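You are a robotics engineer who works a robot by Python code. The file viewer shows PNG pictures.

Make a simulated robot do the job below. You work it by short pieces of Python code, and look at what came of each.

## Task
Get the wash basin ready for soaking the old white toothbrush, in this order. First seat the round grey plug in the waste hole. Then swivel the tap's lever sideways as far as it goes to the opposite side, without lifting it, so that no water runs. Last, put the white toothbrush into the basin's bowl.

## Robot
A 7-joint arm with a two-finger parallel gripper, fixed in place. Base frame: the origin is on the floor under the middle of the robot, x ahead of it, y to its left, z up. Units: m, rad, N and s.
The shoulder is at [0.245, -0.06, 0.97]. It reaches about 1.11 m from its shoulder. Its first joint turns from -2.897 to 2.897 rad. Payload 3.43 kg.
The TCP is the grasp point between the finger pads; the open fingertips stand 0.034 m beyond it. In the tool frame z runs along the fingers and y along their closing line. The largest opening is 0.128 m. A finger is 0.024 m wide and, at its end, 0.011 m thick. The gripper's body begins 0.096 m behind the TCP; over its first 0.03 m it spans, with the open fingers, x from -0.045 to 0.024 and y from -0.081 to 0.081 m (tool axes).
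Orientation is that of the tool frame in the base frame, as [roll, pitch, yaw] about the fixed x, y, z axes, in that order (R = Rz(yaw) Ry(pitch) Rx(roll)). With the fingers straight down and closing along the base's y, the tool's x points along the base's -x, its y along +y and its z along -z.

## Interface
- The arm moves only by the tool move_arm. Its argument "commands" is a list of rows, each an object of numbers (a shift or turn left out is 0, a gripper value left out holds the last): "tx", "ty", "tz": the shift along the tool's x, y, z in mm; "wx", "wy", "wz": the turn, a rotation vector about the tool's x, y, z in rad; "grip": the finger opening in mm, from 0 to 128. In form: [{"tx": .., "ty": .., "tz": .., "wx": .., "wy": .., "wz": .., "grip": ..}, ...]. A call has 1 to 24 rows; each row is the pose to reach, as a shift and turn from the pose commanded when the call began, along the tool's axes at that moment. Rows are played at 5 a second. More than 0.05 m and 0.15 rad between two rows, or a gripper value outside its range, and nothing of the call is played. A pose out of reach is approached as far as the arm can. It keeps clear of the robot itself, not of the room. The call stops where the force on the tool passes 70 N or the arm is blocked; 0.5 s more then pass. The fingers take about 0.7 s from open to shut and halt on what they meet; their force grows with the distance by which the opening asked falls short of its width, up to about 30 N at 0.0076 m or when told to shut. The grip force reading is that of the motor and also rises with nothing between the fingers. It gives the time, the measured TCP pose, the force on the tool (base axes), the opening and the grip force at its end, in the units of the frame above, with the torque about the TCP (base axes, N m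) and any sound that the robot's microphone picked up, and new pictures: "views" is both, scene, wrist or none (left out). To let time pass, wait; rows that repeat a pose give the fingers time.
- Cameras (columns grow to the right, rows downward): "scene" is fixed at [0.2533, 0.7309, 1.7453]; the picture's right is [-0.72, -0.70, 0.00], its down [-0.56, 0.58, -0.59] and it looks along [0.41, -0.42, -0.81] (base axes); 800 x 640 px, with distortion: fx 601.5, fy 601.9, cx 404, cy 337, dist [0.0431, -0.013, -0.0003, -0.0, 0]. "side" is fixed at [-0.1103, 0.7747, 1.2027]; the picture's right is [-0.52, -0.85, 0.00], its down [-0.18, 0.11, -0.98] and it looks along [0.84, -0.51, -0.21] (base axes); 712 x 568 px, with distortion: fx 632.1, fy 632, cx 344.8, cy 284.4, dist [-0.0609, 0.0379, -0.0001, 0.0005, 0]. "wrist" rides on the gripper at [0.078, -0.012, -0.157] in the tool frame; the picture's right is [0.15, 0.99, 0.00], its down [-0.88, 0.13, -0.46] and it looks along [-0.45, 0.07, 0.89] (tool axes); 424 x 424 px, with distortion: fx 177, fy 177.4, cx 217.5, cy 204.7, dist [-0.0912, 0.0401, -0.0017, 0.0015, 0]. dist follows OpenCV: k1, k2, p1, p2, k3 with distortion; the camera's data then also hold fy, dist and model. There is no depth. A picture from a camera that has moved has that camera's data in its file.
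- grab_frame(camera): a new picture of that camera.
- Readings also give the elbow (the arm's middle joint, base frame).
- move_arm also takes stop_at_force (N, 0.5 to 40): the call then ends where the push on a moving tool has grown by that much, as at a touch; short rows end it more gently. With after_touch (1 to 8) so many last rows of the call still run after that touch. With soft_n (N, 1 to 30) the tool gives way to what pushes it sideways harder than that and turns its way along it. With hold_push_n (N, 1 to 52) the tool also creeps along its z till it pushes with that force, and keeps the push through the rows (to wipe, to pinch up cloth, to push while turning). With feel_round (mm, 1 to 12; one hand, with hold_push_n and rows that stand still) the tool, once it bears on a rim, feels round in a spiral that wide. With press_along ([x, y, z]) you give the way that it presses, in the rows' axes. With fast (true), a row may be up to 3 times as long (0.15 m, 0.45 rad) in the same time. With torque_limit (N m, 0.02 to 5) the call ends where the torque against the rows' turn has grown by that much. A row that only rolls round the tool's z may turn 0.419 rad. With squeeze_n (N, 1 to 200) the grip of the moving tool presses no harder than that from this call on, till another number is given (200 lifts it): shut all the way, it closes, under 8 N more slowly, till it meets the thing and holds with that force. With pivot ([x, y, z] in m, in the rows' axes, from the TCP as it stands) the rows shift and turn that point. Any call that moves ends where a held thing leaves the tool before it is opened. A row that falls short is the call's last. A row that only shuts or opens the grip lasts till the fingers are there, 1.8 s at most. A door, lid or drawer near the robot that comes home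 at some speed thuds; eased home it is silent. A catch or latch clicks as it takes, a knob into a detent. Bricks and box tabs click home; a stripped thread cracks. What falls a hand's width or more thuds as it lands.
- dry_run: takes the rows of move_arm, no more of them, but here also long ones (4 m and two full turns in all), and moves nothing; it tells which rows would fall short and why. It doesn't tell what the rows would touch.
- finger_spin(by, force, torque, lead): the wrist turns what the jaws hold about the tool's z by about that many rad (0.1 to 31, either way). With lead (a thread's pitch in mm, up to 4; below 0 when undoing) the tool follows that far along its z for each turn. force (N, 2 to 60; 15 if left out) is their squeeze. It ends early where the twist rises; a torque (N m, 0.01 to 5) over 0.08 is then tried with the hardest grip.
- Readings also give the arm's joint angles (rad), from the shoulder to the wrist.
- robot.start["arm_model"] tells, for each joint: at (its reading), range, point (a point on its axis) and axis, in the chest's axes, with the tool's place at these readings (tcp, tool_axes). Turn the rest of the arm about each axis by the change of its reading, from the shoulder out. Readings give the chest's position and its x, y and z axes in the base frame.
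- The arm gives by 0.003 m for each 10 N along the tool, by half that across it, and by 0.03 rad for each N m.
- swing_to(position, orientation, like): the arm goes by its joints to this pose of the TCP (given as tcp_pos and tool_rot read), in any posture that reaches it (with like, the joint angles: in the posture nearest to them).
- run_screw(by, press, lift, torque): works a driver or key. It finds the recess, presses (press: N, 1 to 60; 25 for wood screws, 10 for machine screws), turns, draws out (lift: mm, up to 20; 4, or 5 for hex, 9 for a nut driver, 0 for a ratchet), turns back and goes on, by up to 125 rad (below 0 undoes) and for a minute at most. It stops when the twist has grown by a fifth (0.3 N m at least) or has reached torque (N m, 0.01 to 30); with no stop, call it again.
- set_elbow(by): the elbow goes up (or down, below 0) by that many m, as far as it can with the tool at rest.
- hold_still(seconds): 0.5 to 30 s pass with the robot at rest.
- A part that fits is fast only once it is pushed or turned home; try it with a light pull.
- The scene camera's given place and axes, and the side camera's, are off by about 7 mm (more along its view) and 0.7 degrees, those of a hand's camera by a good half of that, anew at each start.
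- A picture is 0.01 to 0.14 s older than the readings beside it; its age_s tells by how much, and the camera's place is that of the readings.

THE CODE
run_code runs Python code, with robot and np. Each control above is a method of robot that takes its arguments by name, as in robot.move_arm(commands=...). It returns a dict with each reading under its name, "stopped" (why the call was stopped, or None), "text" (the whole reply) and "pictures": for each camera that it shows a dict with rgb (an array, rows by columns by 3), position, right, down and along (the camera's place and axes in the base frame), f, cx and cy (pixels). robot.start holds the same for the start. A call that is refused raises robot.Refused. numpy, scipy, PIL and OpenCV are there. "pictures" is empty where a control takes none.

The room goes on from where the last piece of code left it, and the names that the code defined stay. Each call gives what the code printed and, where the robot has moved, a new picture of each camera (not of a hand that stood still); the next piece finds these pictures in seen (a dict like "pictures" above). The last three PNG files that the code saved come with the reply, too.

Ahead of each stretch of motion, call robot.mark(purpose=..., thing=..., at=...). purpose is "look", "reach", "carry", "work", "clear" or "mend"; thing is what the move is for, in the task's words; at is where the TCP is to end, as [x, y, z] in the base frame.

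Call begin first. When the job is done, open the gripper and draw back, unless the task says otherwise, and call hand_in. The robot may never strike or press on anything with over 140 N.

Request:
begin()

```text
The code runs in /workdir/runs/start0.
time_s: 0.0
tcp_pos: [0.5392, 0.0771, 1.1984]
tool_rot: [-3.139, -0.002, 3.14]
force: [0.0, 0.1, 0.3]
ft_torque: [-0.01, -0.02, -0.04]
grip_width: 0.1276
finger_force: 0.0
joint angles: [-0.497, -0.302, 0.016, 1.878, 0.19, 1.555, 0.323]
elbow: [0.16, -0.1075, 1.4204]
chest position: [0.259, 0.0003, 0.9672]
chest axes: [[0.9999, -0.0003, -0.0137], [0.0003, 1.0, 0.0], [0.0137, 0.0, 0.9999]]
at 0 s; pictures: scene, wrist, side
```

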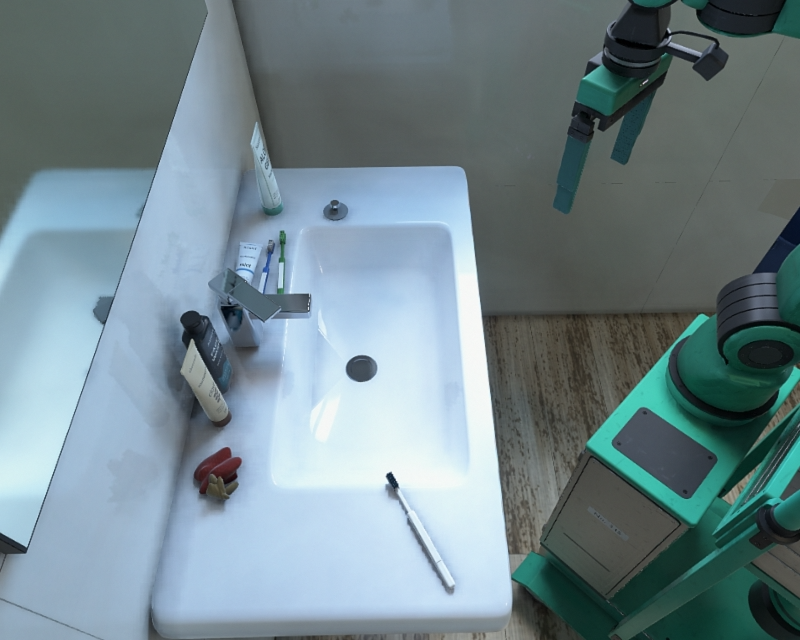

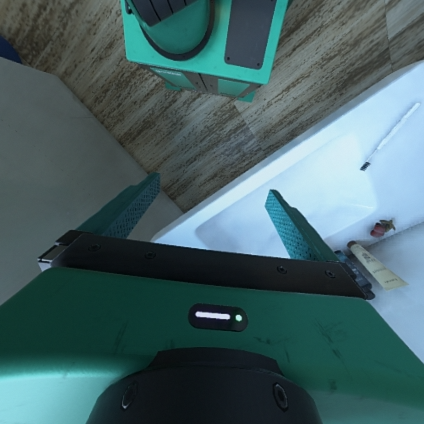

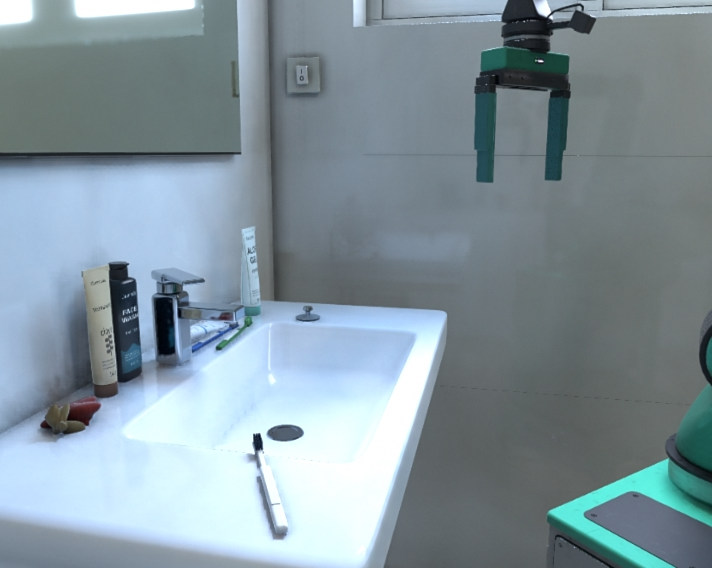

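```python
import cv2, json
from PIL import Image
s=robot.start
print({k:(v if k not in('pictures',) else None) for k,v in s.items()})
for c,p in s['pictures'].items():
    print(c,{k:v for k,v in p.items() if k!='rgb'})
def crop(p,x0,y0,x1,y1,sc,name,grid=True):
    im=Image.fromarray(np.asarray(p['rgb']).astype(np.uint8)).crop((x0,y0,x1,y1)).resize(((x1-x0)*sc,(y1-y0)*sc),Image.BICUBIC)
    a=np.array(im)
    if grid:
        st=10 if (x1-x0)<200 else 20
        for x in range((x0//st+1)*st,x1,st):
            X=int((x-x0+0.5)*sc); cv2.line(a,(X,0),(X,8),(255,0,0),1); cv2.putText(a,str(x),(X-12,20),0,0.4,(255,0,0),1)
        for y in range((y0//st+1)*st,y1,st):
            Y=int((y-y0+0.5)*sc); cv2.line(a,(0,Y),(8,Y),(255,0,0),1); cv2.putText(a,str(y),(10,Y+4),0,0.4,(255,0,0),1)
    Image.fromarray(a).save(name)
P=s['pictures']
crop(P['scene'],180,230,330,370,7,'a.png')
crop(P['side'],130,250,270,380,7,'b.png')
crop(P['scene'],310,185,360,235,16,'c.png')
```

```text
{'stopped': None, 'text': 'time_s: 0.0\ntcp_pos: [0.5392, 0.0771, 1.1984]\ntool_rot: [-3.139, -0.002, 3.14]\nforce: [0.0, 0.1, 0.3]\nft_torque: [-0.01, -0.02, -0.04]\ngrip_width: 0.1276\nfinger_force: 0.0\njoint angles: [-0.497, -0.302, 0.016, 1.878, 0.19, 1.555, 0.323]\nelbow: [0.16, -0.1075, 1.4204]\nchest position: [0.259, 0.0003, 0.9672]\nchest axes: [[0.9999, -0.0003, -0.0137], [0.0003, 1.0, 0.0], [0.0137, 0.0, 0.9999]]', 'time_s': 0.0, 'tcp_pos': [0.5392, 0.0771, 1.1984], 'tool_rot': [-3.139, -0.002, 3.14], 'force': [0.0, 0.1, 0.3], 'ft_torque': [-0.01, -0.02, -0.04], 'grip_width': 0.1276, 'finger_force': 0.0, 'joint angles': [-0.497, -0.302, 0.016, 1.878, 0.19, 1.555, 0.323], 'elbow': [0.16, -0.1075, 1.4204], 'chest position': [0.259, 0.0003, 0.9672], 'chest axes': [[0.9999, -0.0003, -0.0137], [0.0003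, 1.0, 0.0], [0.0137, 0.0, 0.9999]], 'pictures': None, 'arm_model': {'at': [-0.49777, -0.30142, 0.01518, 1.87745, 0.19042, 1.55422, 0.32289], 'range': [[-2.86234, 2.86234], [-1.46608, 2.05949], [-2.56563, 2.56563], [0.03491, 2.56563], [-1.46608, 1.46608], [-2.00713, 2.00713], [-3.00197, 3.00197]], 'point': [[-0.0112, -0.06, -0.1465], [-0.0133, -0.06, 0.0035], [-0.0507, -0.0794, 0.1335], [-0.1038, -0.1052, 0.4498], [0.1728, 0.0509, 0.4933], [0.2547, 0.0782, 0.4941], [0.2566, 0.0781, 0.4241]], 'axis': [[0.0137, 0.0, -0.9999], [-0.4774, 0.8786, -0.0065], [-0.2739, -0.1418, 0.9513], [-0.49, 0.8717, -0.0112], [0.0113, -0.0065, -0.9999], [-0.3162, 0.9486, -0.0097], [0.027, -0.0012, -0.9996]], 'slides': [False, False, False, False, False, False, False], 'tcp': [0.2614, 0.0779, 0.2432], 'tool_axes': [[-0.9996, 0.0009, -0.027], [0.001, 1.0, -0.0012], [0.027, -0.0012, -0.9996]]}}
scene {'position': array([0.2533, 0.7309, 1.7453]), 'right': array([-0.7185, -0.6956,  0.    ]), 'down': array([-0.5631,  0.5816, -0.5871]), 'along': array([ 0.4084, -0.4218, -0.8095]), 'f': 601.5, 'cx': 404.0, 'cy': 337.0, 'fy': 601.9, 'dist': array([ 0.0431, -0.013 , -0.0003, -0.    ,  0.    ]), 'model': 'radial', 'age_s': 0.103}
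wrist {'position': array([0.4628, 0.0665, 1.3547]), 'right': array([-0.1455,  0.9894, -0.0018]), 'down': array([0.8803, 0.1303, 0.4561]), 'along': array([ 0.4515,  0.0647, -0.8899]), 'f': 177.0, 'cx': 217.5, 'cy': 204.7, 'fy': 177.4, 'dist': array([-0.0912,  0.0401, -0.0017,  0.0015,  0.    ]), 'model': 'radial', 'age_s': 0.111}
side {'position': array([-0.1103,  0.7747,  1.2027]), 'right': array([-0.5189, -0.8548,  0.    ]), 'down': array([-0.1783,  0.1082, -0.978 ]), 'along': array([ 0.836 , -0.5075, -0.2085]), 'f': 632.1, 'cx': 344.8, 'cy': 284.4, 'fy': 632.0, 'dist': array([-0.0609,  0.0379, -0.0001,  0.0005,  0.    ]), 'model': 'radial', 'age_s': 0.105}
at 0 s; pictures: a.png, b.png, c.png
```

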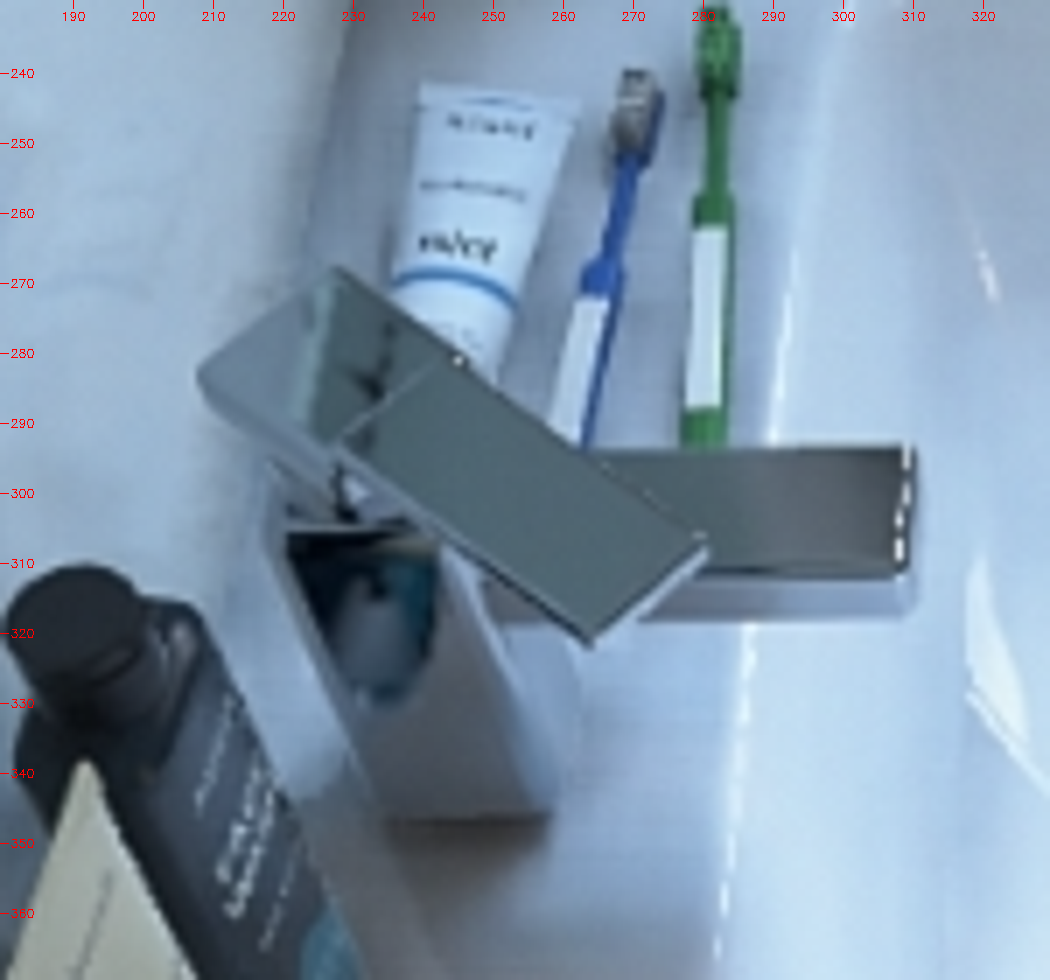

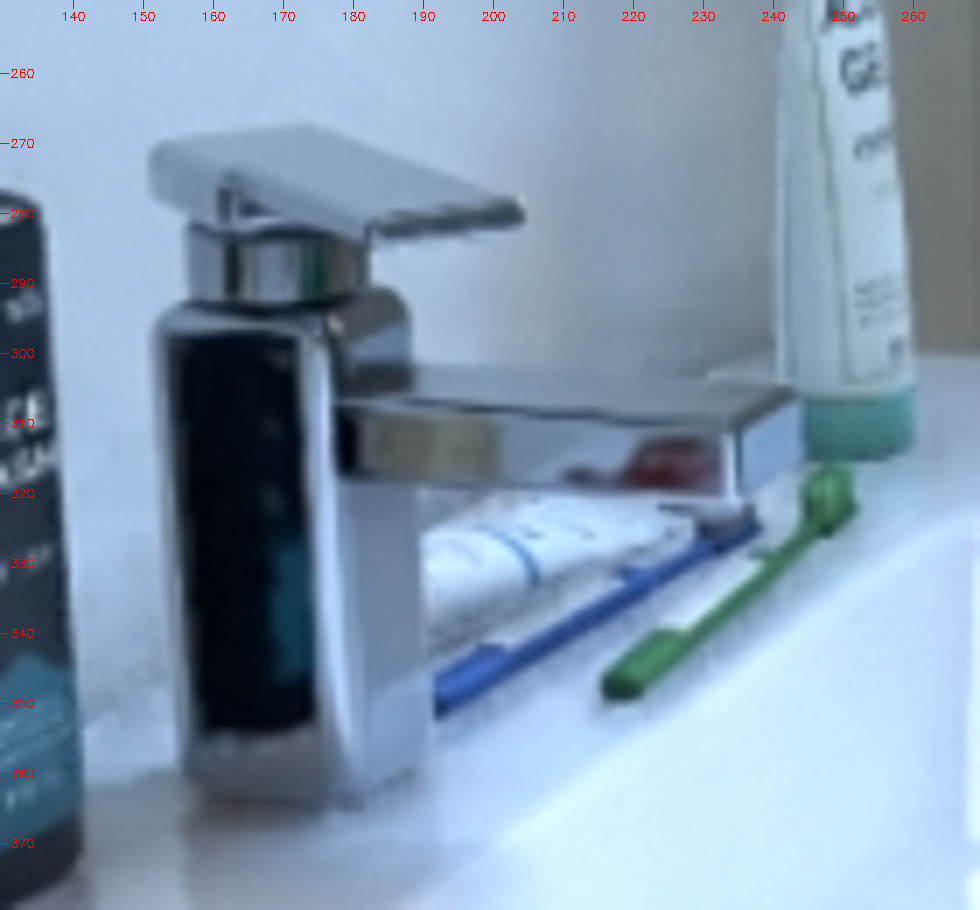

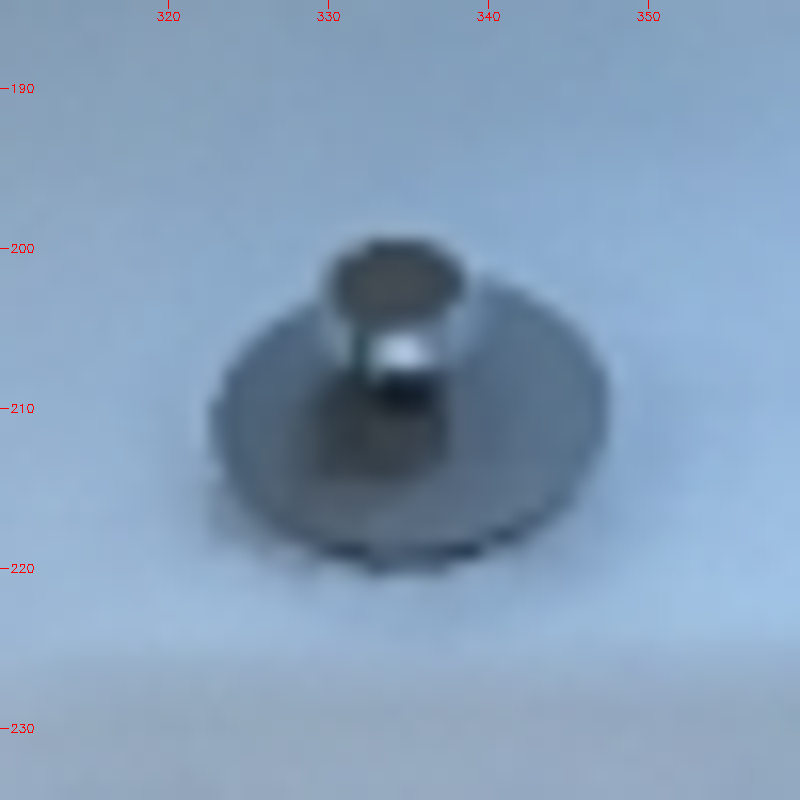

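```python
crop(P['side'],285,290,335,335,16,'a.png')
crop(P['side'],255,410,315,455,16,'b.png')
crop(P['scene'],335,345,390,395,16,'c.png')
```

```text
at 0 s; pictures: a.png, b.png, c.png
```

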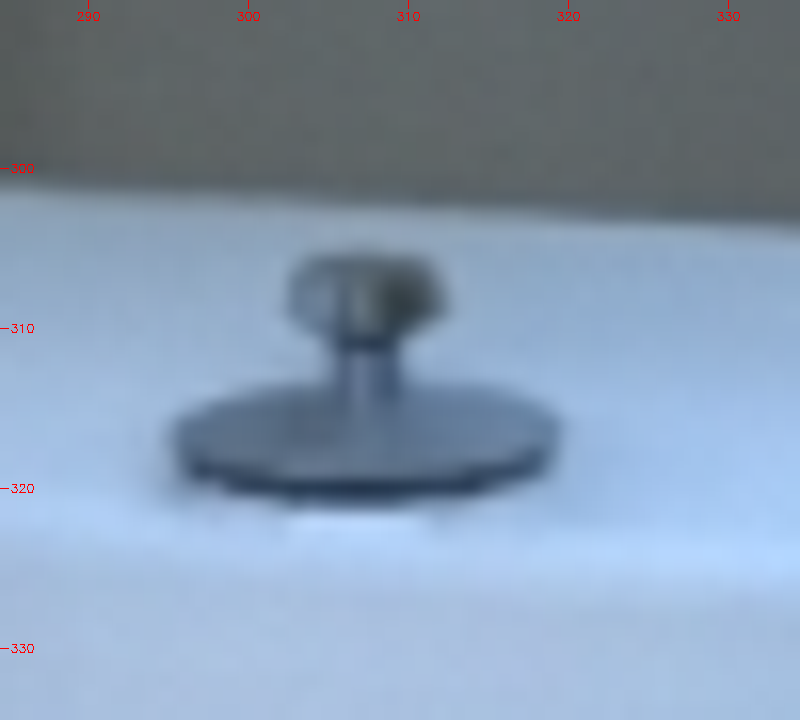

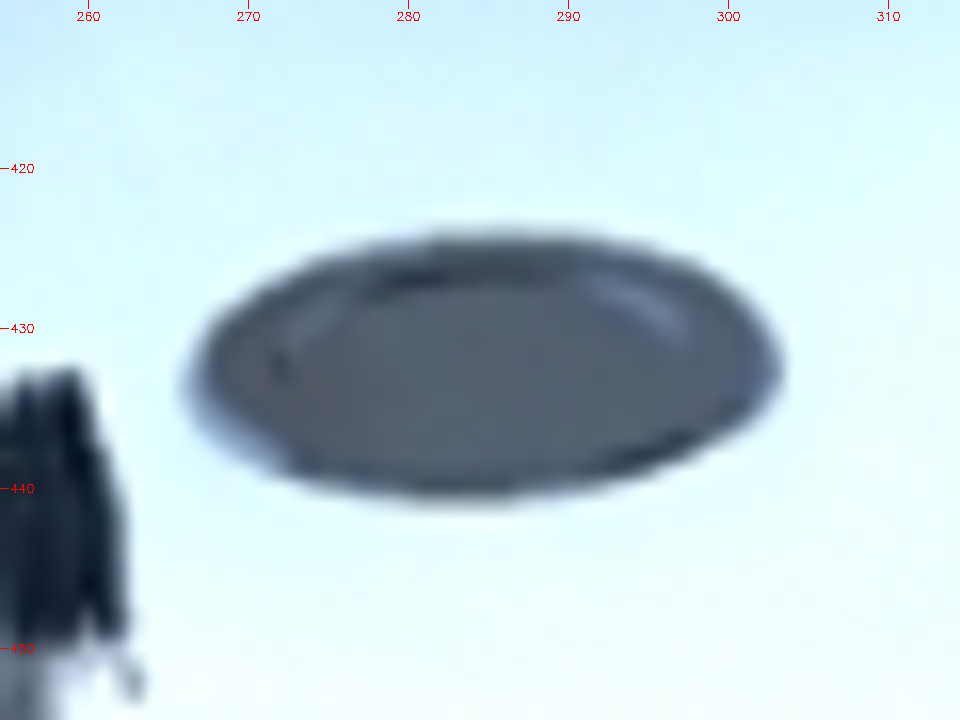

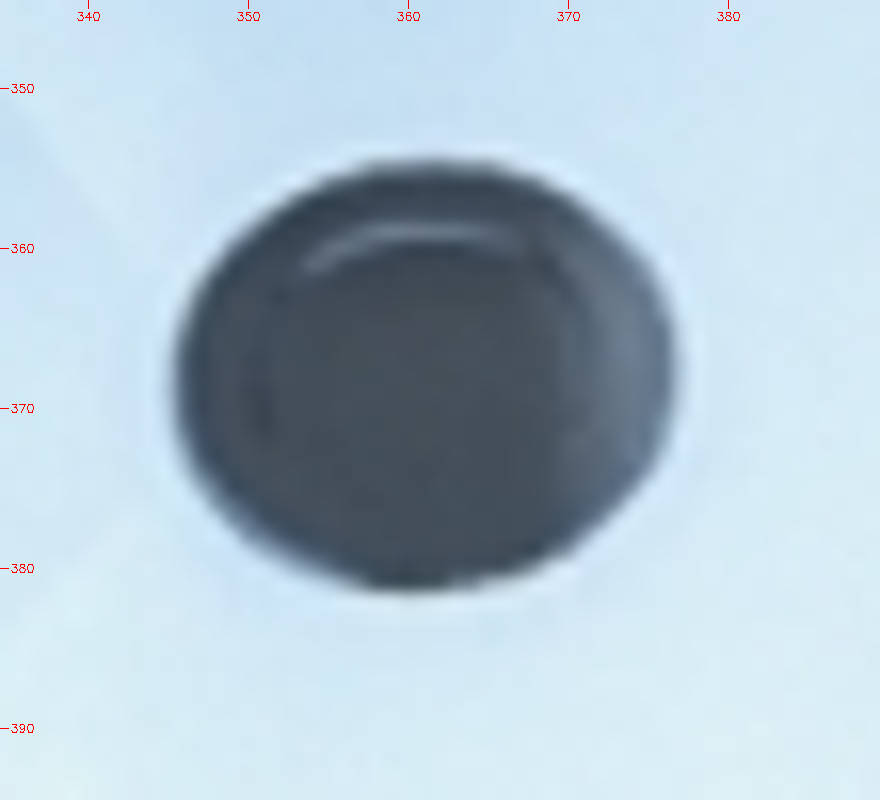

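```python
crop(P['scene'],370,460,480,600,7,'a.png')
crop(P['side'],230,420,320,545,8,'b.png')
crop(P['wrist'],330,80,424,300,5,'c.png')
```

```text
at 0 s; pictures: a.png, b.png, c.png
```

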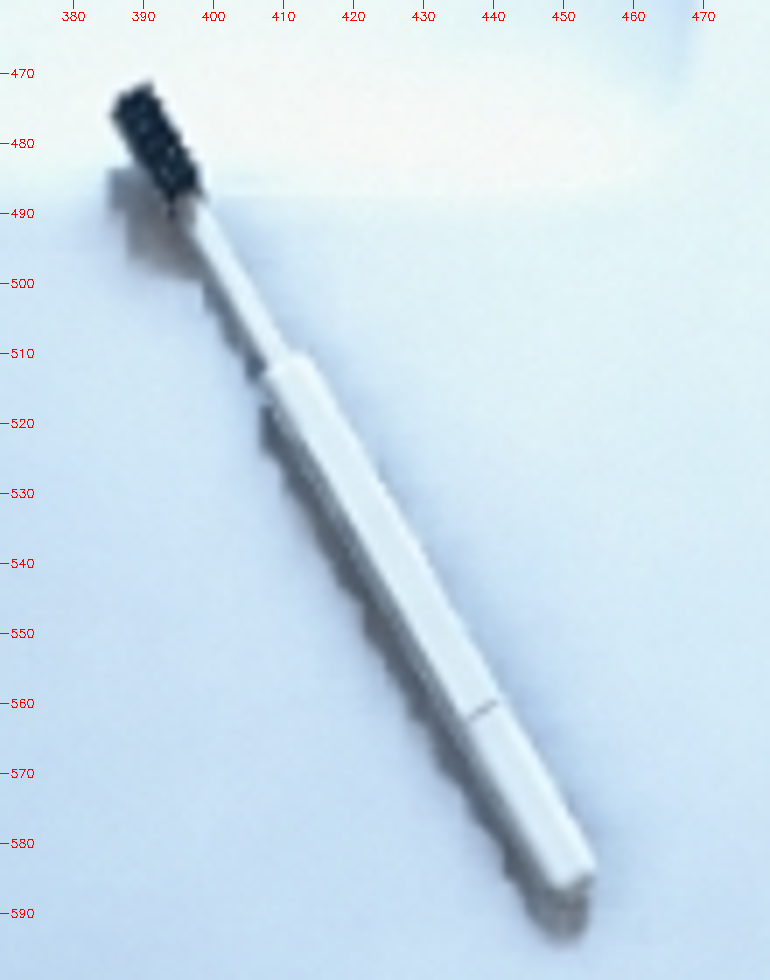

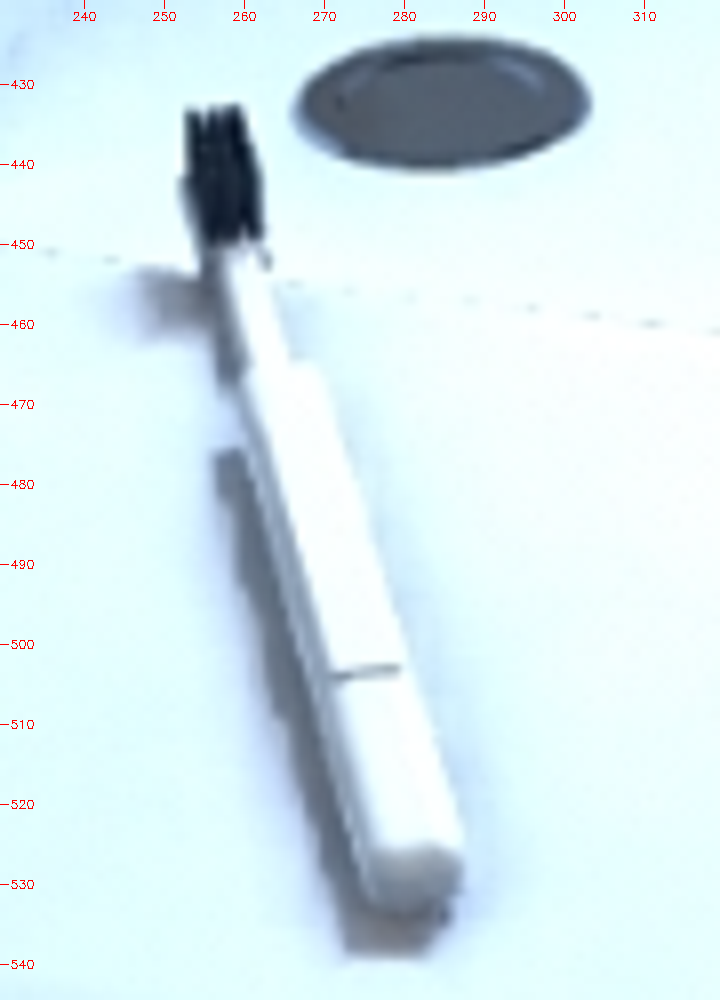

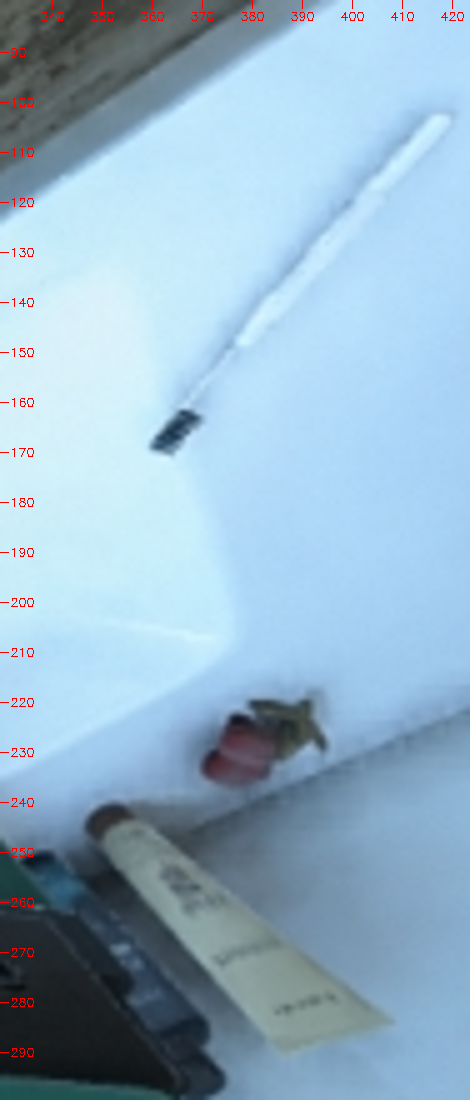

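```python
crop(P['scene'],535,70,675,225,6,'a.png')
crop(P['side'],460,40,590,195,6,'b.png')
crop(P['wrist'],100,140,320,260,5,'c.png')
```

```text
at 0 s; pictures: a.png, b.png, c.png
```

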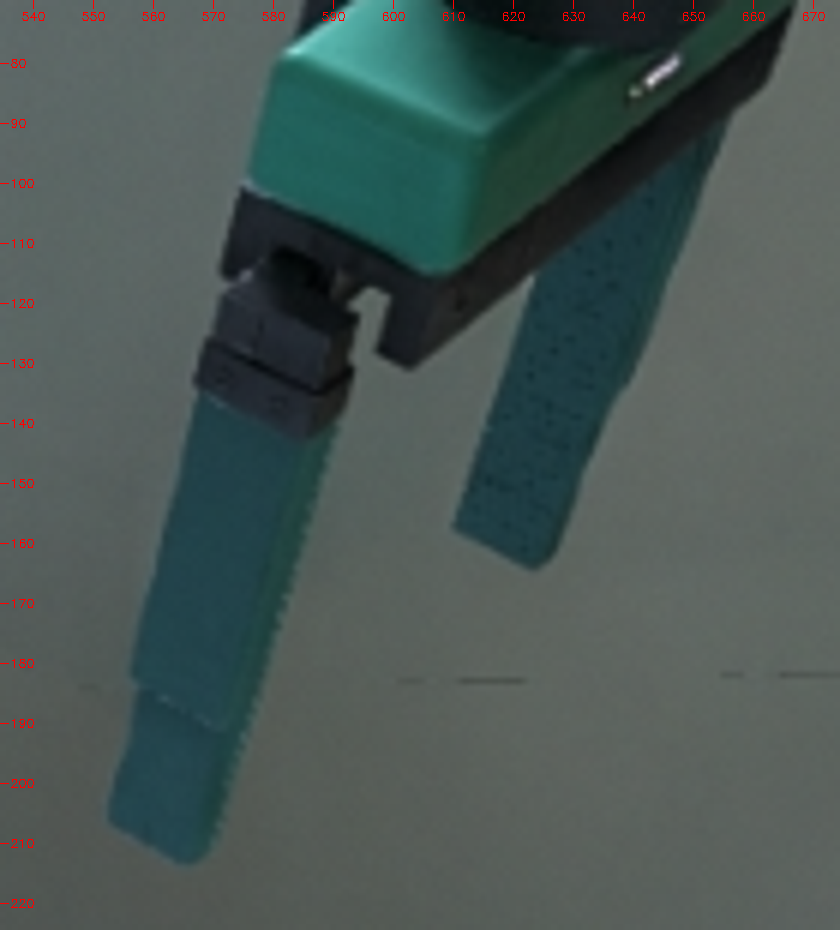

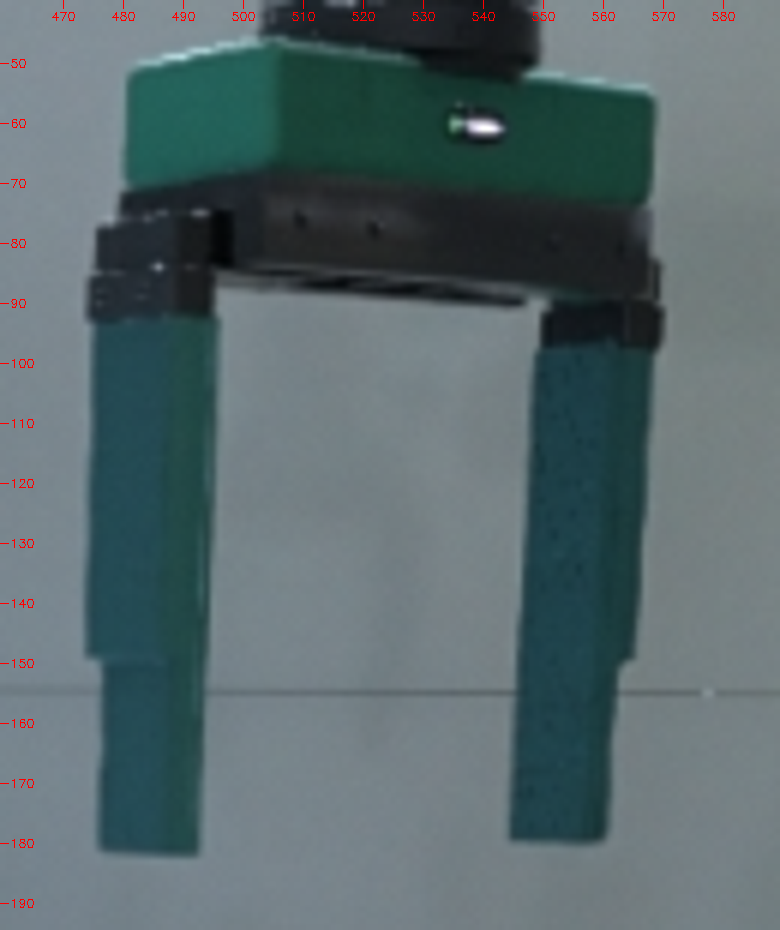

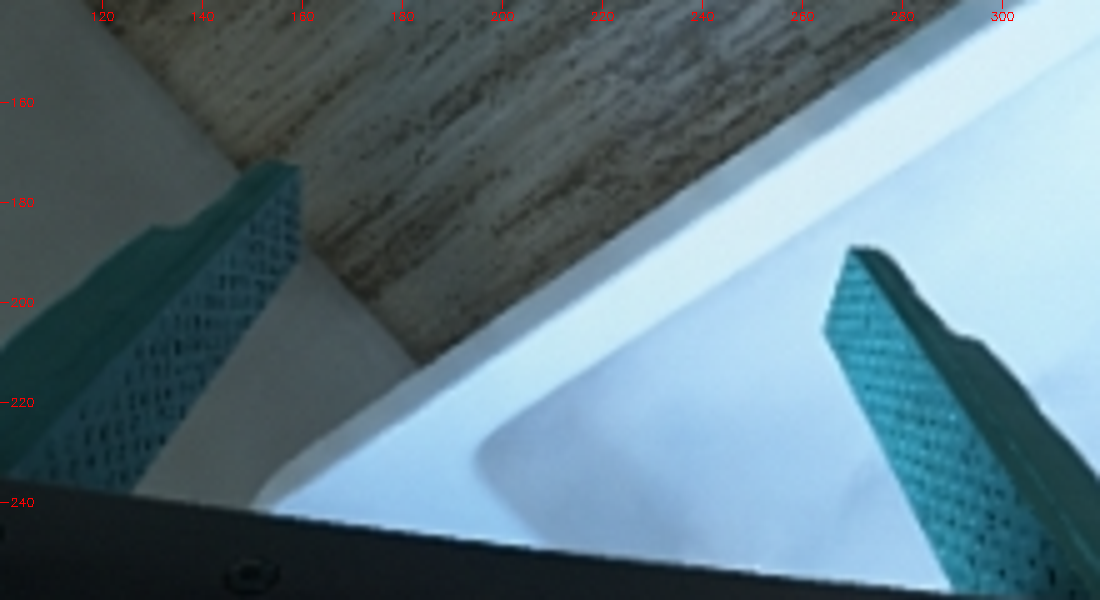

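```python
from scipy.spatial.transform import Rotation as Rot
from scipy.optimize import least_squares
np.set_printoptions(precision=4,suppress=True,linewidth=150)
def camR(p):
    M=np.array([p['right'],p['down'],p['along']],float)
    u,_,vt=np.linalg.svd(M); return u@vt
def K(p): return np.array([[p['f'],0,p['cx']],[0,p.get('fy',p['f']),p['cy']],[0,0,1.]])
def proj(p,X):
    X=np.atleast_2d(np.array(X,float)); Xc=(X-np.array(p['position']))@camR(p).T
    uv,_=cv2.projectPoints(Xc,np.zeros(3),np.zeros(3),K(p),np.array(p['dist'],float)); return uv.reshape(-1,2).squeeze()
def ray(p,uv):
    n=cv2.undistortPointsIter(np.array([[uv]],float),K(p),np.array(p['dist'],float),None,None,(3,100,1e-10)).ravel()
    d=camR(p).T@np.array([n[0],n[1],1]); return np.array(p['position'],float),d/np.linalg.norm(d)
def onz(p,uv,z):
    o,d=ray(p,uv); return o+d*(z-o[2])/d[2]
def tri(obs):
    A=np.zeros((3,3));b=np.zeros(3)
    for p,uv in obs:
        o,d=ray(p,uv); M=np.eye(3)-np.outer(d,d); A+=M;b+=M@o
    X=np.linalg.solve(A,b)
    return X,[proj(p,X)-np.array(uv) for p,uv in obs]
def pose(r): return np.array(r['tcp_pos']),Rot.from_euler('xyz',r['tool_rot']).as_matrix()
feat={
'plugtop':((334.2,202.2),(307.4,305.8)),
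'plugdisc':((335.2,210.3),(307.4,316.6)),
'hole':((361,367.8),(284.7,432.3)),
'lev_tipL':((263.5,321.3),(183.5,281)),
'lev_tipR':((280.3,306.7),(204,278.7)),
'lev_backL':((207.8,282.5),(151,270.7)),
'lev_backR':((227.5,267.5),(174,267.7)),
'spoutL':((309,312),(234.3,310.7)),
'spoutR':((310,293.4),(243.5,305.3)),
'tb_line':((438.5,561),(275.3,503.5)),
'tb_end':((452,585),(281.5,525.5)),
'tb_tip':((388.3,472.8),(256.3,433)),
'tb_sh':((410.7,511),(264.8,465.3)),
}
for k,(a,b) in feat.items():
    X,e=tri([(P['scene'],a),(P['side'],b)]); print(k,X,e)
t,R=pose(s)
for sy in (1,-1):
  for sx in (1,-1):
    for th in (0,0.011):
        X=t+R@np.array([sx*0.012,sy*(0.0638+th),0.034])
        print(sy,sx,th,[proj(P[c],X) for c in ('scene','side','wrist')])
```

```text
plugtop [1.0418 0.1493 0.8817] [array([-7.3353,  3.6056]), array([ 7.7442, -2.2309])]
plugdisc [1.0435 0.1484 0.8575] [array([-7.3463,  3.6285]), array([ 7.8514, -2.2664])]
hole [0.7698 0.3396 0.746 ] [array([-7.2287,  3.8894]), array([ 9.355 , -2.6305])]
lev_tipL [0.7995 0.4904 1.0132] [array([-7.5247,  4.118 ]), array([ 8.5578, -1.6585])]
lev_tipR [0.8042 0.4556 1.0127] [array([-8.1273,  4.367 ]), array([ 9.1552, -1.9371])]
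lev_backL [0.9282 0.5041 1.0094] [array([-8.295 ,  4.4836]), array([ 8.939 , -1.5679])]
lev_backR [0.9315 0.4637 1.0104] [array([-8.4407,  4.4871]), array([ 9.0288, -1.7398])]
spoutL [0.8036 0.4081 0.9564] [array([-7.9331,  4.2143]), array([ 9.17  , -2.1794])]
spoutR [0.834  0.38   0.9552] [array([-7.7708,  4.0479]), array([ 8.809 , -2.1376])]
tb_line [0.3925 0.5338 0.8695] [array([-8.0802,  4.9509]), array([13.1597, -3.7313])]
tb_end [0.3581 0.5439 0.8679] [array([-8.1355,  5.0376]), array([13.7216, -3.9728])]
tb_tip [0.5336 0.4922 0.8765] [array([-7.4784,  4.3686]), array([10.7515, -2.8212])]
tb_sh [0.4702 0.5095 0.8683] [array([-7.9461,  4.7536]), array([12.0727, -3.3019])]
1 1 0 [array([559.2852, 223.3004]), array([498.7004, 178.9407]), array([273.21  , 186.9723])]
1 1 0.011 [array([554.5098, 227.3807]), array([492.8256, 179.1227]), array([282.1985, 188.3076])]
1 -1 0 [array([545.0644, 214.9531]), array([486.4101, 178.2742]), array([267.5866, 205.2064])]
1 -1 0.011 [array([540.2726, 218.9398]), array([480.5841, 178.4495]), array([276.1775, 206.3682])]
-1 1 0 [array([611.2973, 178.8647]), array([561.4205, 177.0441]), array([162.1321, 171.2593])]
-1 1 0.011 [array([615.51 , 175.266]), array([566.3978, 176.8968]), array([152.3543, 169.9444])]
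-1 -1 0 [array([597.2839, 171.5024]), array([548.7331, 176.4474]), array([161.9377, 190.9937])]
-1 -1 0.011 [array([601.5159, 167.9807]), array([553.6884, 176.3056]), array([152.6535, 189.7508])]
at 0 s; pictures: none, as the robot has not moved
```

```python
crop(P['scene'],570,390,730,540,6,'a.png')
crop(P['side'],535,470,712,568,6,'b.png')
crop(P['wrist'],110,0,310,110,6,'c.png')
```

```text
at 0 s; pictures: a.png, b.png, c.png
```

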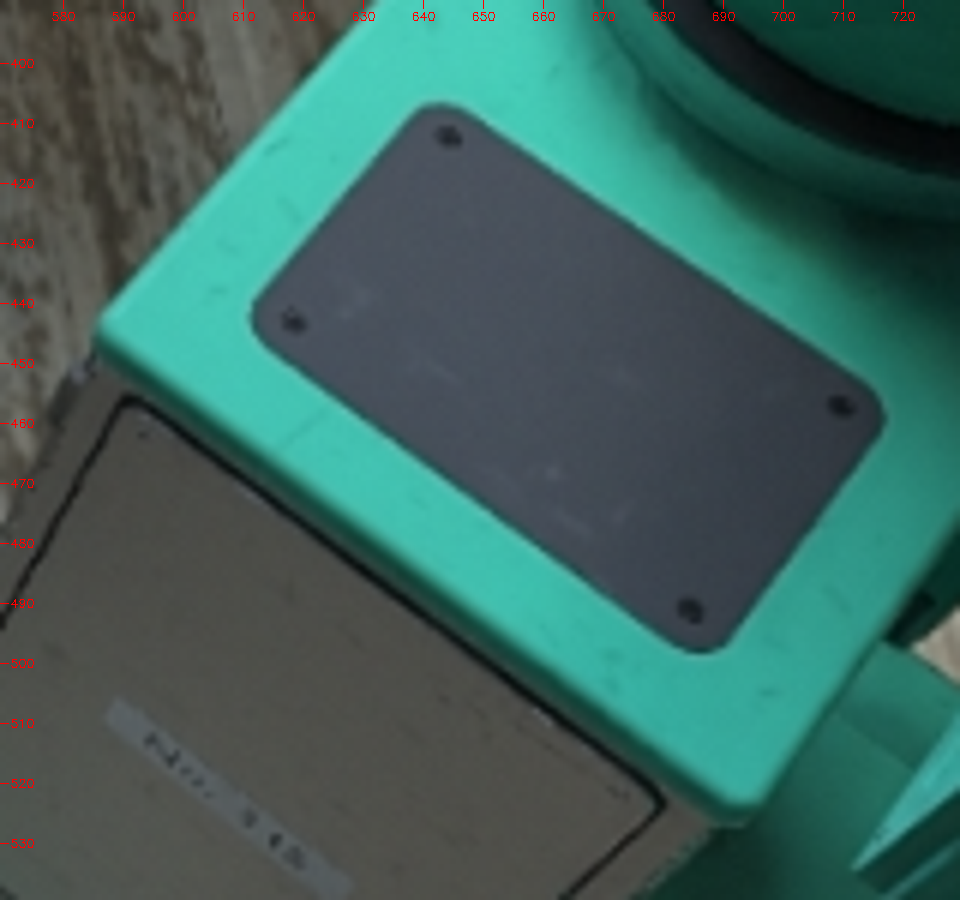

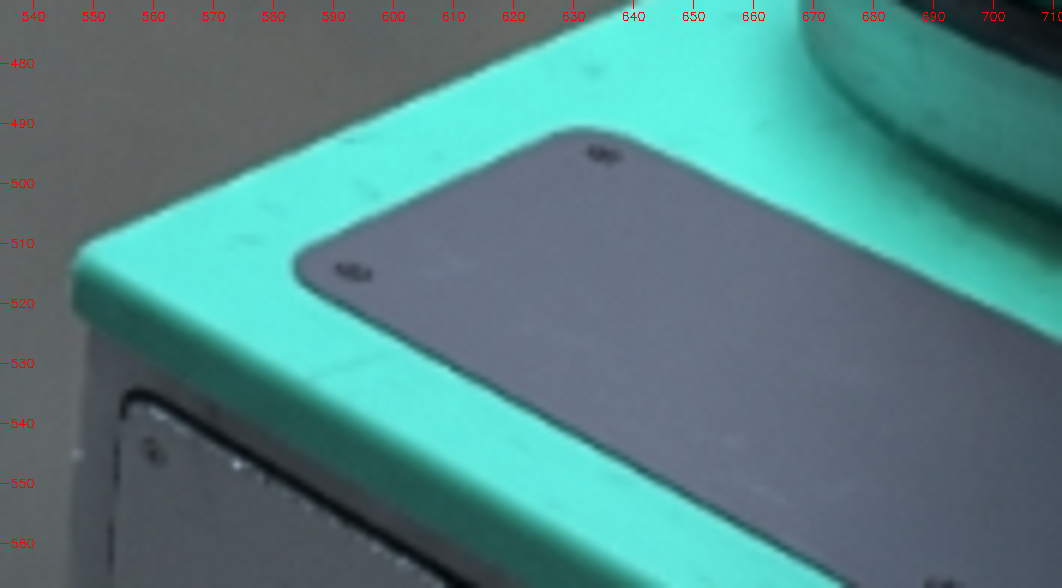

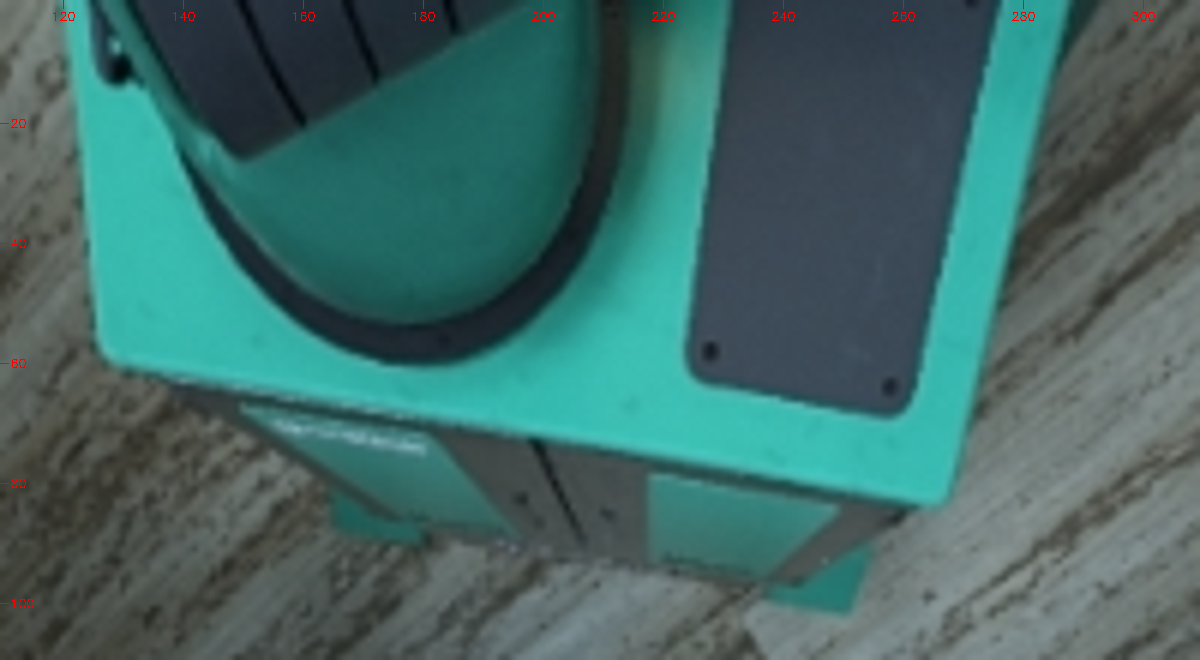

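```python
views={'scene':('scene',P['scene'],None),'side':('side',P['side'],None),'w0':('wrist',P['wrist'],pose(s))}
OBS={k:{'scene':a,'side':b} for k,(a,b) in feat.items()}
OBS['s1']={'scene':(644.3,412),'side':(635,495.2),'w0':(227.8,57.9)}
OBS['s2']={'scene':(618.4,443),'side':(593.3,514.8),'w0':(257.8,63.8)}
OBS['s3']={'scene':(684.6,491.1),'side':(691.2,567),'w0':(271.3,-0.6)}
OBS['tb_tip']['w0']=(361.7,169.3)
OBS['tb_end']['w0']=(418.7,102.7)
OBS['tb_sh']['w0']=(377.8,148.3)
OBS['tb_line']['w0']=(404.8,117.7)
OBS['led']={'scene':(640.3,84.7),'side':(535.3,60.2),'w0':(238.7,317.7)}
# tool-fixed points: (view, pose, name, uv)
TP={'pi+':(0.0115,0.0638,0.034),'pi-':(-0.0115,0.0638,0.034),'po+':(0.0115,0.0738,0.034),'po-':(-0.0115,0.0738,0.034),
    'mi+':(0.0115,-0.0638,0.034),'mi-':(-0.0115,-0.0638,0.034),'mo+':(0.0115,-0.0738,0.034)}
p0=pose(s)
KN=[]
for v,d in {'scene':{'po-':(552.3,206.2),'po+':(565.5,214.3),'mi-':(609.8,157.5),'mi+':(623.5,164.8)},
            'side':{'po-':(475.8,181.3),'pi+':(492.6,182.1),'mi-':(544.3,179.5),'mo+':(560.3,179.8)},
            'w0':{'pi+':(269.7,189),'pi-':(264.5,205.5),'mi+':(159.5,172.8),'mi-':(159.7,191)}}.items():
    for n,uv in d.items(): KN.append((v,p0[0]+p0[1]@np.array(TP[n]),uv,0.8))
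CI={'scene':0,'side':1,'wrist':2}
def corr(p,d):
    q=dict(p); M=camR(p)
    q['position']=np.array(p['position'])+M.T@d[:3]
    M2=Rot.from_rotvec(d[3:6]).as_matrix()@M
    q['right'],q['down'],q['along']=M2
    return q
SIG={'led':2.0}
extra=[]
def ba(verbose=True):
    global CAL,PT
    names=list(OBS)
    x0=np.r_[np.zeros(18),np.concatenate([tri([(views[v][1],uv) for v,uv in OBS[n].items()])[0] for n in names])]
    sg=np.r_[[.005,.005,.008,.009,.009,.009]*2,[.003,.003,.004,.005,.005,.005]]
    def f(x,lab=None):
        C={v:corr(p,x[6*CI[c]:6*CI[c]+6]) for v,(c,p,_) in views.items()}
        r=[x[:18]/sg]
        pts={n:x[18+3*i:21+3*i] for i,n in enumerate(names)}
        for n in names:
            for v,uv in OBS[n].items():
                e=proj(C[v],pts[n])-uv; r.append(e/SIG.get(n,0.5))
                if lab is not None: lab.setdefault(n,[]).append((v,np.round(e,1).tolist()))
        for v,X,uv,sig in KN:
            e=proj(C[v],X)-uv; r.append(e/sig)
            if lab is not None: lab.setdefault('KN',[]).append((v,np.round(e,1).tolist()))
        for g in extra: r.append(np.atleast_1d(g(pts)))
        return np.concatenate(r)
    res=least_squares(f,x0,loss='soft_l1',f_scale=2,x_scale=0.01)
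    CAL={c:res.x[6*i:6*i+6] for c,i in CI.items()}
    PT={n:res.x[18+3*i:21+3*i] for i,n in enumerate(names)}
    cov=np.linalg.inv(res.jac.T@res.jac); sd=np.sqrt(np.diag(cov))
    lab={}; f(res.x,lab)
    if verbose:
        print(CAL,res.cost)
        for i,n in enumerate(names): print(n,PT[n],'sd',np.round(sd[18+3*i:21+3*i]*1e3,1),lab[n])
        print(lab['KN'])
extra=[lambda p:np.array([p['s1'][2]-p['s2'][2],p['s3'][2]-p['s2'][2],p['s1'][0]-p['s2'][0],p['s3'][1]-p['s2'][1]])/0.0005]
ba()
```

```text
{'scene': array([-0.0035,  0.0031,  0.0111,  0.012 ,  0.0106, -0.0054]), 'side': array([ 0.0034,  0.0037,  0.0083, -0.0107, -0.0058, -0.0035]), 'wrist': array([ 0.002 , -0.0005, -0.003 , -0.001 , -0.0063,  0.0007])} 17.95510022352792
plugtop [1.0134 0.1703 0.8967] sd [4.  2.9 2.9] [('scene', [0.1, -0.0]), ('side', [-0.1, 0.0])]
plugdisc [1.015  0.1696 0.8733] sd [4.1 3.  3. ] [('scene', [0.0, -0.0]), ('side', [-0.0, 0.0])]
hole [0.7555 0.3532 0.7613] sd [2.7 2.7 2.8] [('scene', [0.1, -0.1]), ('side', [-0.1, 0.0])]
lev_tipL [0.7867 0.4968 1.0205] sd [2.5 2.7 2.1] [('scene', [0.6, -0.3]), ('side', [-0.7, 0.1])]
lev_tipR [0.7909 0.463  1.02  ] sd [2.4 2.5 2. ] [('scene', [-0.1, 0.0]), ('side', [0.1, -0.0])]
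lev_backL [0.9108 0.5102 1.0185] sd [3.1 2.9 2.5] [('scene', [-0.2, 0.1]), ('side', [0.2, -0.0])]
lev_backR [0.9134 0.471  1.0194] sd [3.1 2.8 2.4] [('scene', [-0.4, 0.2]), ('side', [0.5, -0.1])]
spoutL [0.7897 0.4173 0.9651] sd [2.4 2.4 2.1] [('scene', [-0.1, 0.1]), ('side', [0.1, -0.0])]
spoutR [0.8185 0.3903 0.9645] sd [2.5 2.4 2.2] [('scene', [0.0, -0.0]), ('side', [-0.0, 0.0])]
tb_line [0.3913 0.5401 0.8755] sd [1.9 2.7 2.3] [('scene', [-0.0, 0.2]), ('side', [0.1, -0.0]), ('w0', [0.0, 0.4])]
tb_end [0.3578 0.5501 0.8736] sd [2.  2.7 2.3] [('scene', [-0.1, 0.2]), ('side', [0.1, -0.1]), ('w0', [-0.1, -0.1])]
tb_tip [0.5296 0.4986 0.883 ] sd [1.8 2.5 2.2] [('scene', [0.4, -0.6]), ('side', [-0.2, 0.5]), ('w0', [0.8, 0.5])]
tb_sh [0.4675 0.5163 0.8749] sd [1.8 2.6 2.2] [('scene', [-0.1, -0.0]), ('side', [0.0, -0.0]), ('w0', [-0.0, -0.3])]
s1 [0.3168 0.0755 0.777 ] sd [1.8 1.7 2.5] [('scene', [0.2, 0.3]), ('side', [-0.1, -0.2]), ('w0', [-0.1, 0.2])]
s2 [0.3168 0.1581 0.7771] sd [1.8 1.6 2.5] [('scene', [0.3, 0.1]), ('side', [-0.0, -0.4]), ('w0', [-0.0, 0.1])]
s3 [0.1954 0.1579 0.7775] sd [2.2 1.7 2.5] [('scene', [-0.5, -0.2]), ('side', [-0.1, 0.5]), ('w0', [-0.2, -0.4])]
led [0.5145 0.0831 1.3259] sd [1.7 1.1 1.3] [('scene', [-0.0, -0.1]), ('side', [0.3, 0.4]), ('w0', [0.1, 0.1])]
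[('scene', [-0.4, -0.1]), ('scene', [0.5, -0.1]), ('scene', [-0.3, 0.2]), ('scene', [-0.2, -0.0]), ('side', [0.0, 0.0]), ('side', [0.4, -0.4]), ('side', [-0.5, -0.1]), ('side', [0.3, -0.0]), ('w0', [-0.3, -0.7]), ('w0', [-0.3, -0.0]), ('w0', [0.5, -0.1]), ('w0', [0.2, 0.4])]
at 0 s; pictures: none, as the robot has not moved
```

```python
def C(v): 
    c,p,_=views[v]; return corr(p,CAL[c])
def topview(p,z,cx,cy,half,n,name,step=0.05):
    xs=np.linspace(cx+half,cx-half,n); ys=np.linspace(cy+half,cy-half,n)
    X,Y=np.meshgrid(xs,ys,indexing='ij')
    uv=proj(p,np.c_[X.ravel(),Y.ravel(),np.full(n*n,z)]).reshape(n,n,2).astype(np.float32)
    a=cv2.remap(np.asarray(p['rgb']).astype(np.uint8),uv[...,0],uv[...,1],cv2.INTER_CUBIC)
    b=a.copy()
    for x in np.arange(np.ceil((cx-half)/step)*step,cx+half,step):
        i=int(round((cx+half-x)/(2*half)*(n-1))); cv2.line(b,(0,i),(n,i),(255,0,0),1); cv2.putText(a,'%.2f'%x,(0,i),0,0.4,(255,0,0),1)
    for y in np.arange(np.ceil((cy-half)/step)*step,cy+half,step):
        i=int(round((cy+half-y)/(2*half)*(n-1))); cv2.line(b,(i,0),(i,n),(255,0,0),1); cv2.putText(a,'%.2f'%y,(i,12),0,0.4,(255,0,0),1)
    Image.fromarray(cv2.addWeighted(a,.8,b,.2,0)).save(name)
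topview(C('scene'),0.865,0.75,0.4,0.55,1000,'a.png')
for n,uv in {'front far':(466,180),'front near':(510,590),'bowl far-front':(452,224),'bowl far-back':(298,226),'bowl near-back':(270,487),'bowl near-front':(470,487),'wall1':(243,172),'wall2':(153,595)}.items():
    print(n,onz(C('scene'),uv,0.865))
for n,(a,b) in {'bottle top':((190,316.5),(118.5,263)),'tube top':((187,355),(95,267)),'aloe top':((255,132),(248,227)),'mirror corner':((105,326),(240,153))}.items():
    print(n,tri([(C('scene'),a),(C('side'),b)]))
crop(P['side'],0,0,356,284,3,'b.png')
crop(P['scene'],0,0,330,640,2,'c.png')
```

```text
front far [ 0.8866 -0.0932  0.865 ]
front near [0.2984 0.4981 0.865 ]
bowl far-front [0.8199 0.0273 0.865 ]
bowl far-back [1.0431 0.2474 0.865 ]
bowl near-back [0.6477 0.6338 0.865 ]
bowl near-front [0.431  0.4256 0.865 ]
wall1 [1.2575 0.2231 0.865 ]
wall2 [0.6422 0.837  0.865 ]
bottle top (array([0.8518, 0.573 , 1.045 ]), [array([ 0.1448, -0.0777]), array([-0.1581,  0.0183])])
tube top (array([0.7936, 0.6159, 1.0516]), [array([-0.3203,  0.1832]), array([ 0.364 , -0.0377])])
aloe top (array([1.1109, 0.2535, 1.0557]), [array([-0.598 ,  0.2725]), array([ 0.5629, -0.1194])])
mirror corner (array([0.6643, 0.5781, 1.2354]), [array([129.0957, -18.1464]), array([-101.9764,  -27.7338])])
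at 0 s; pictures: a.png, b.png, c.png
```

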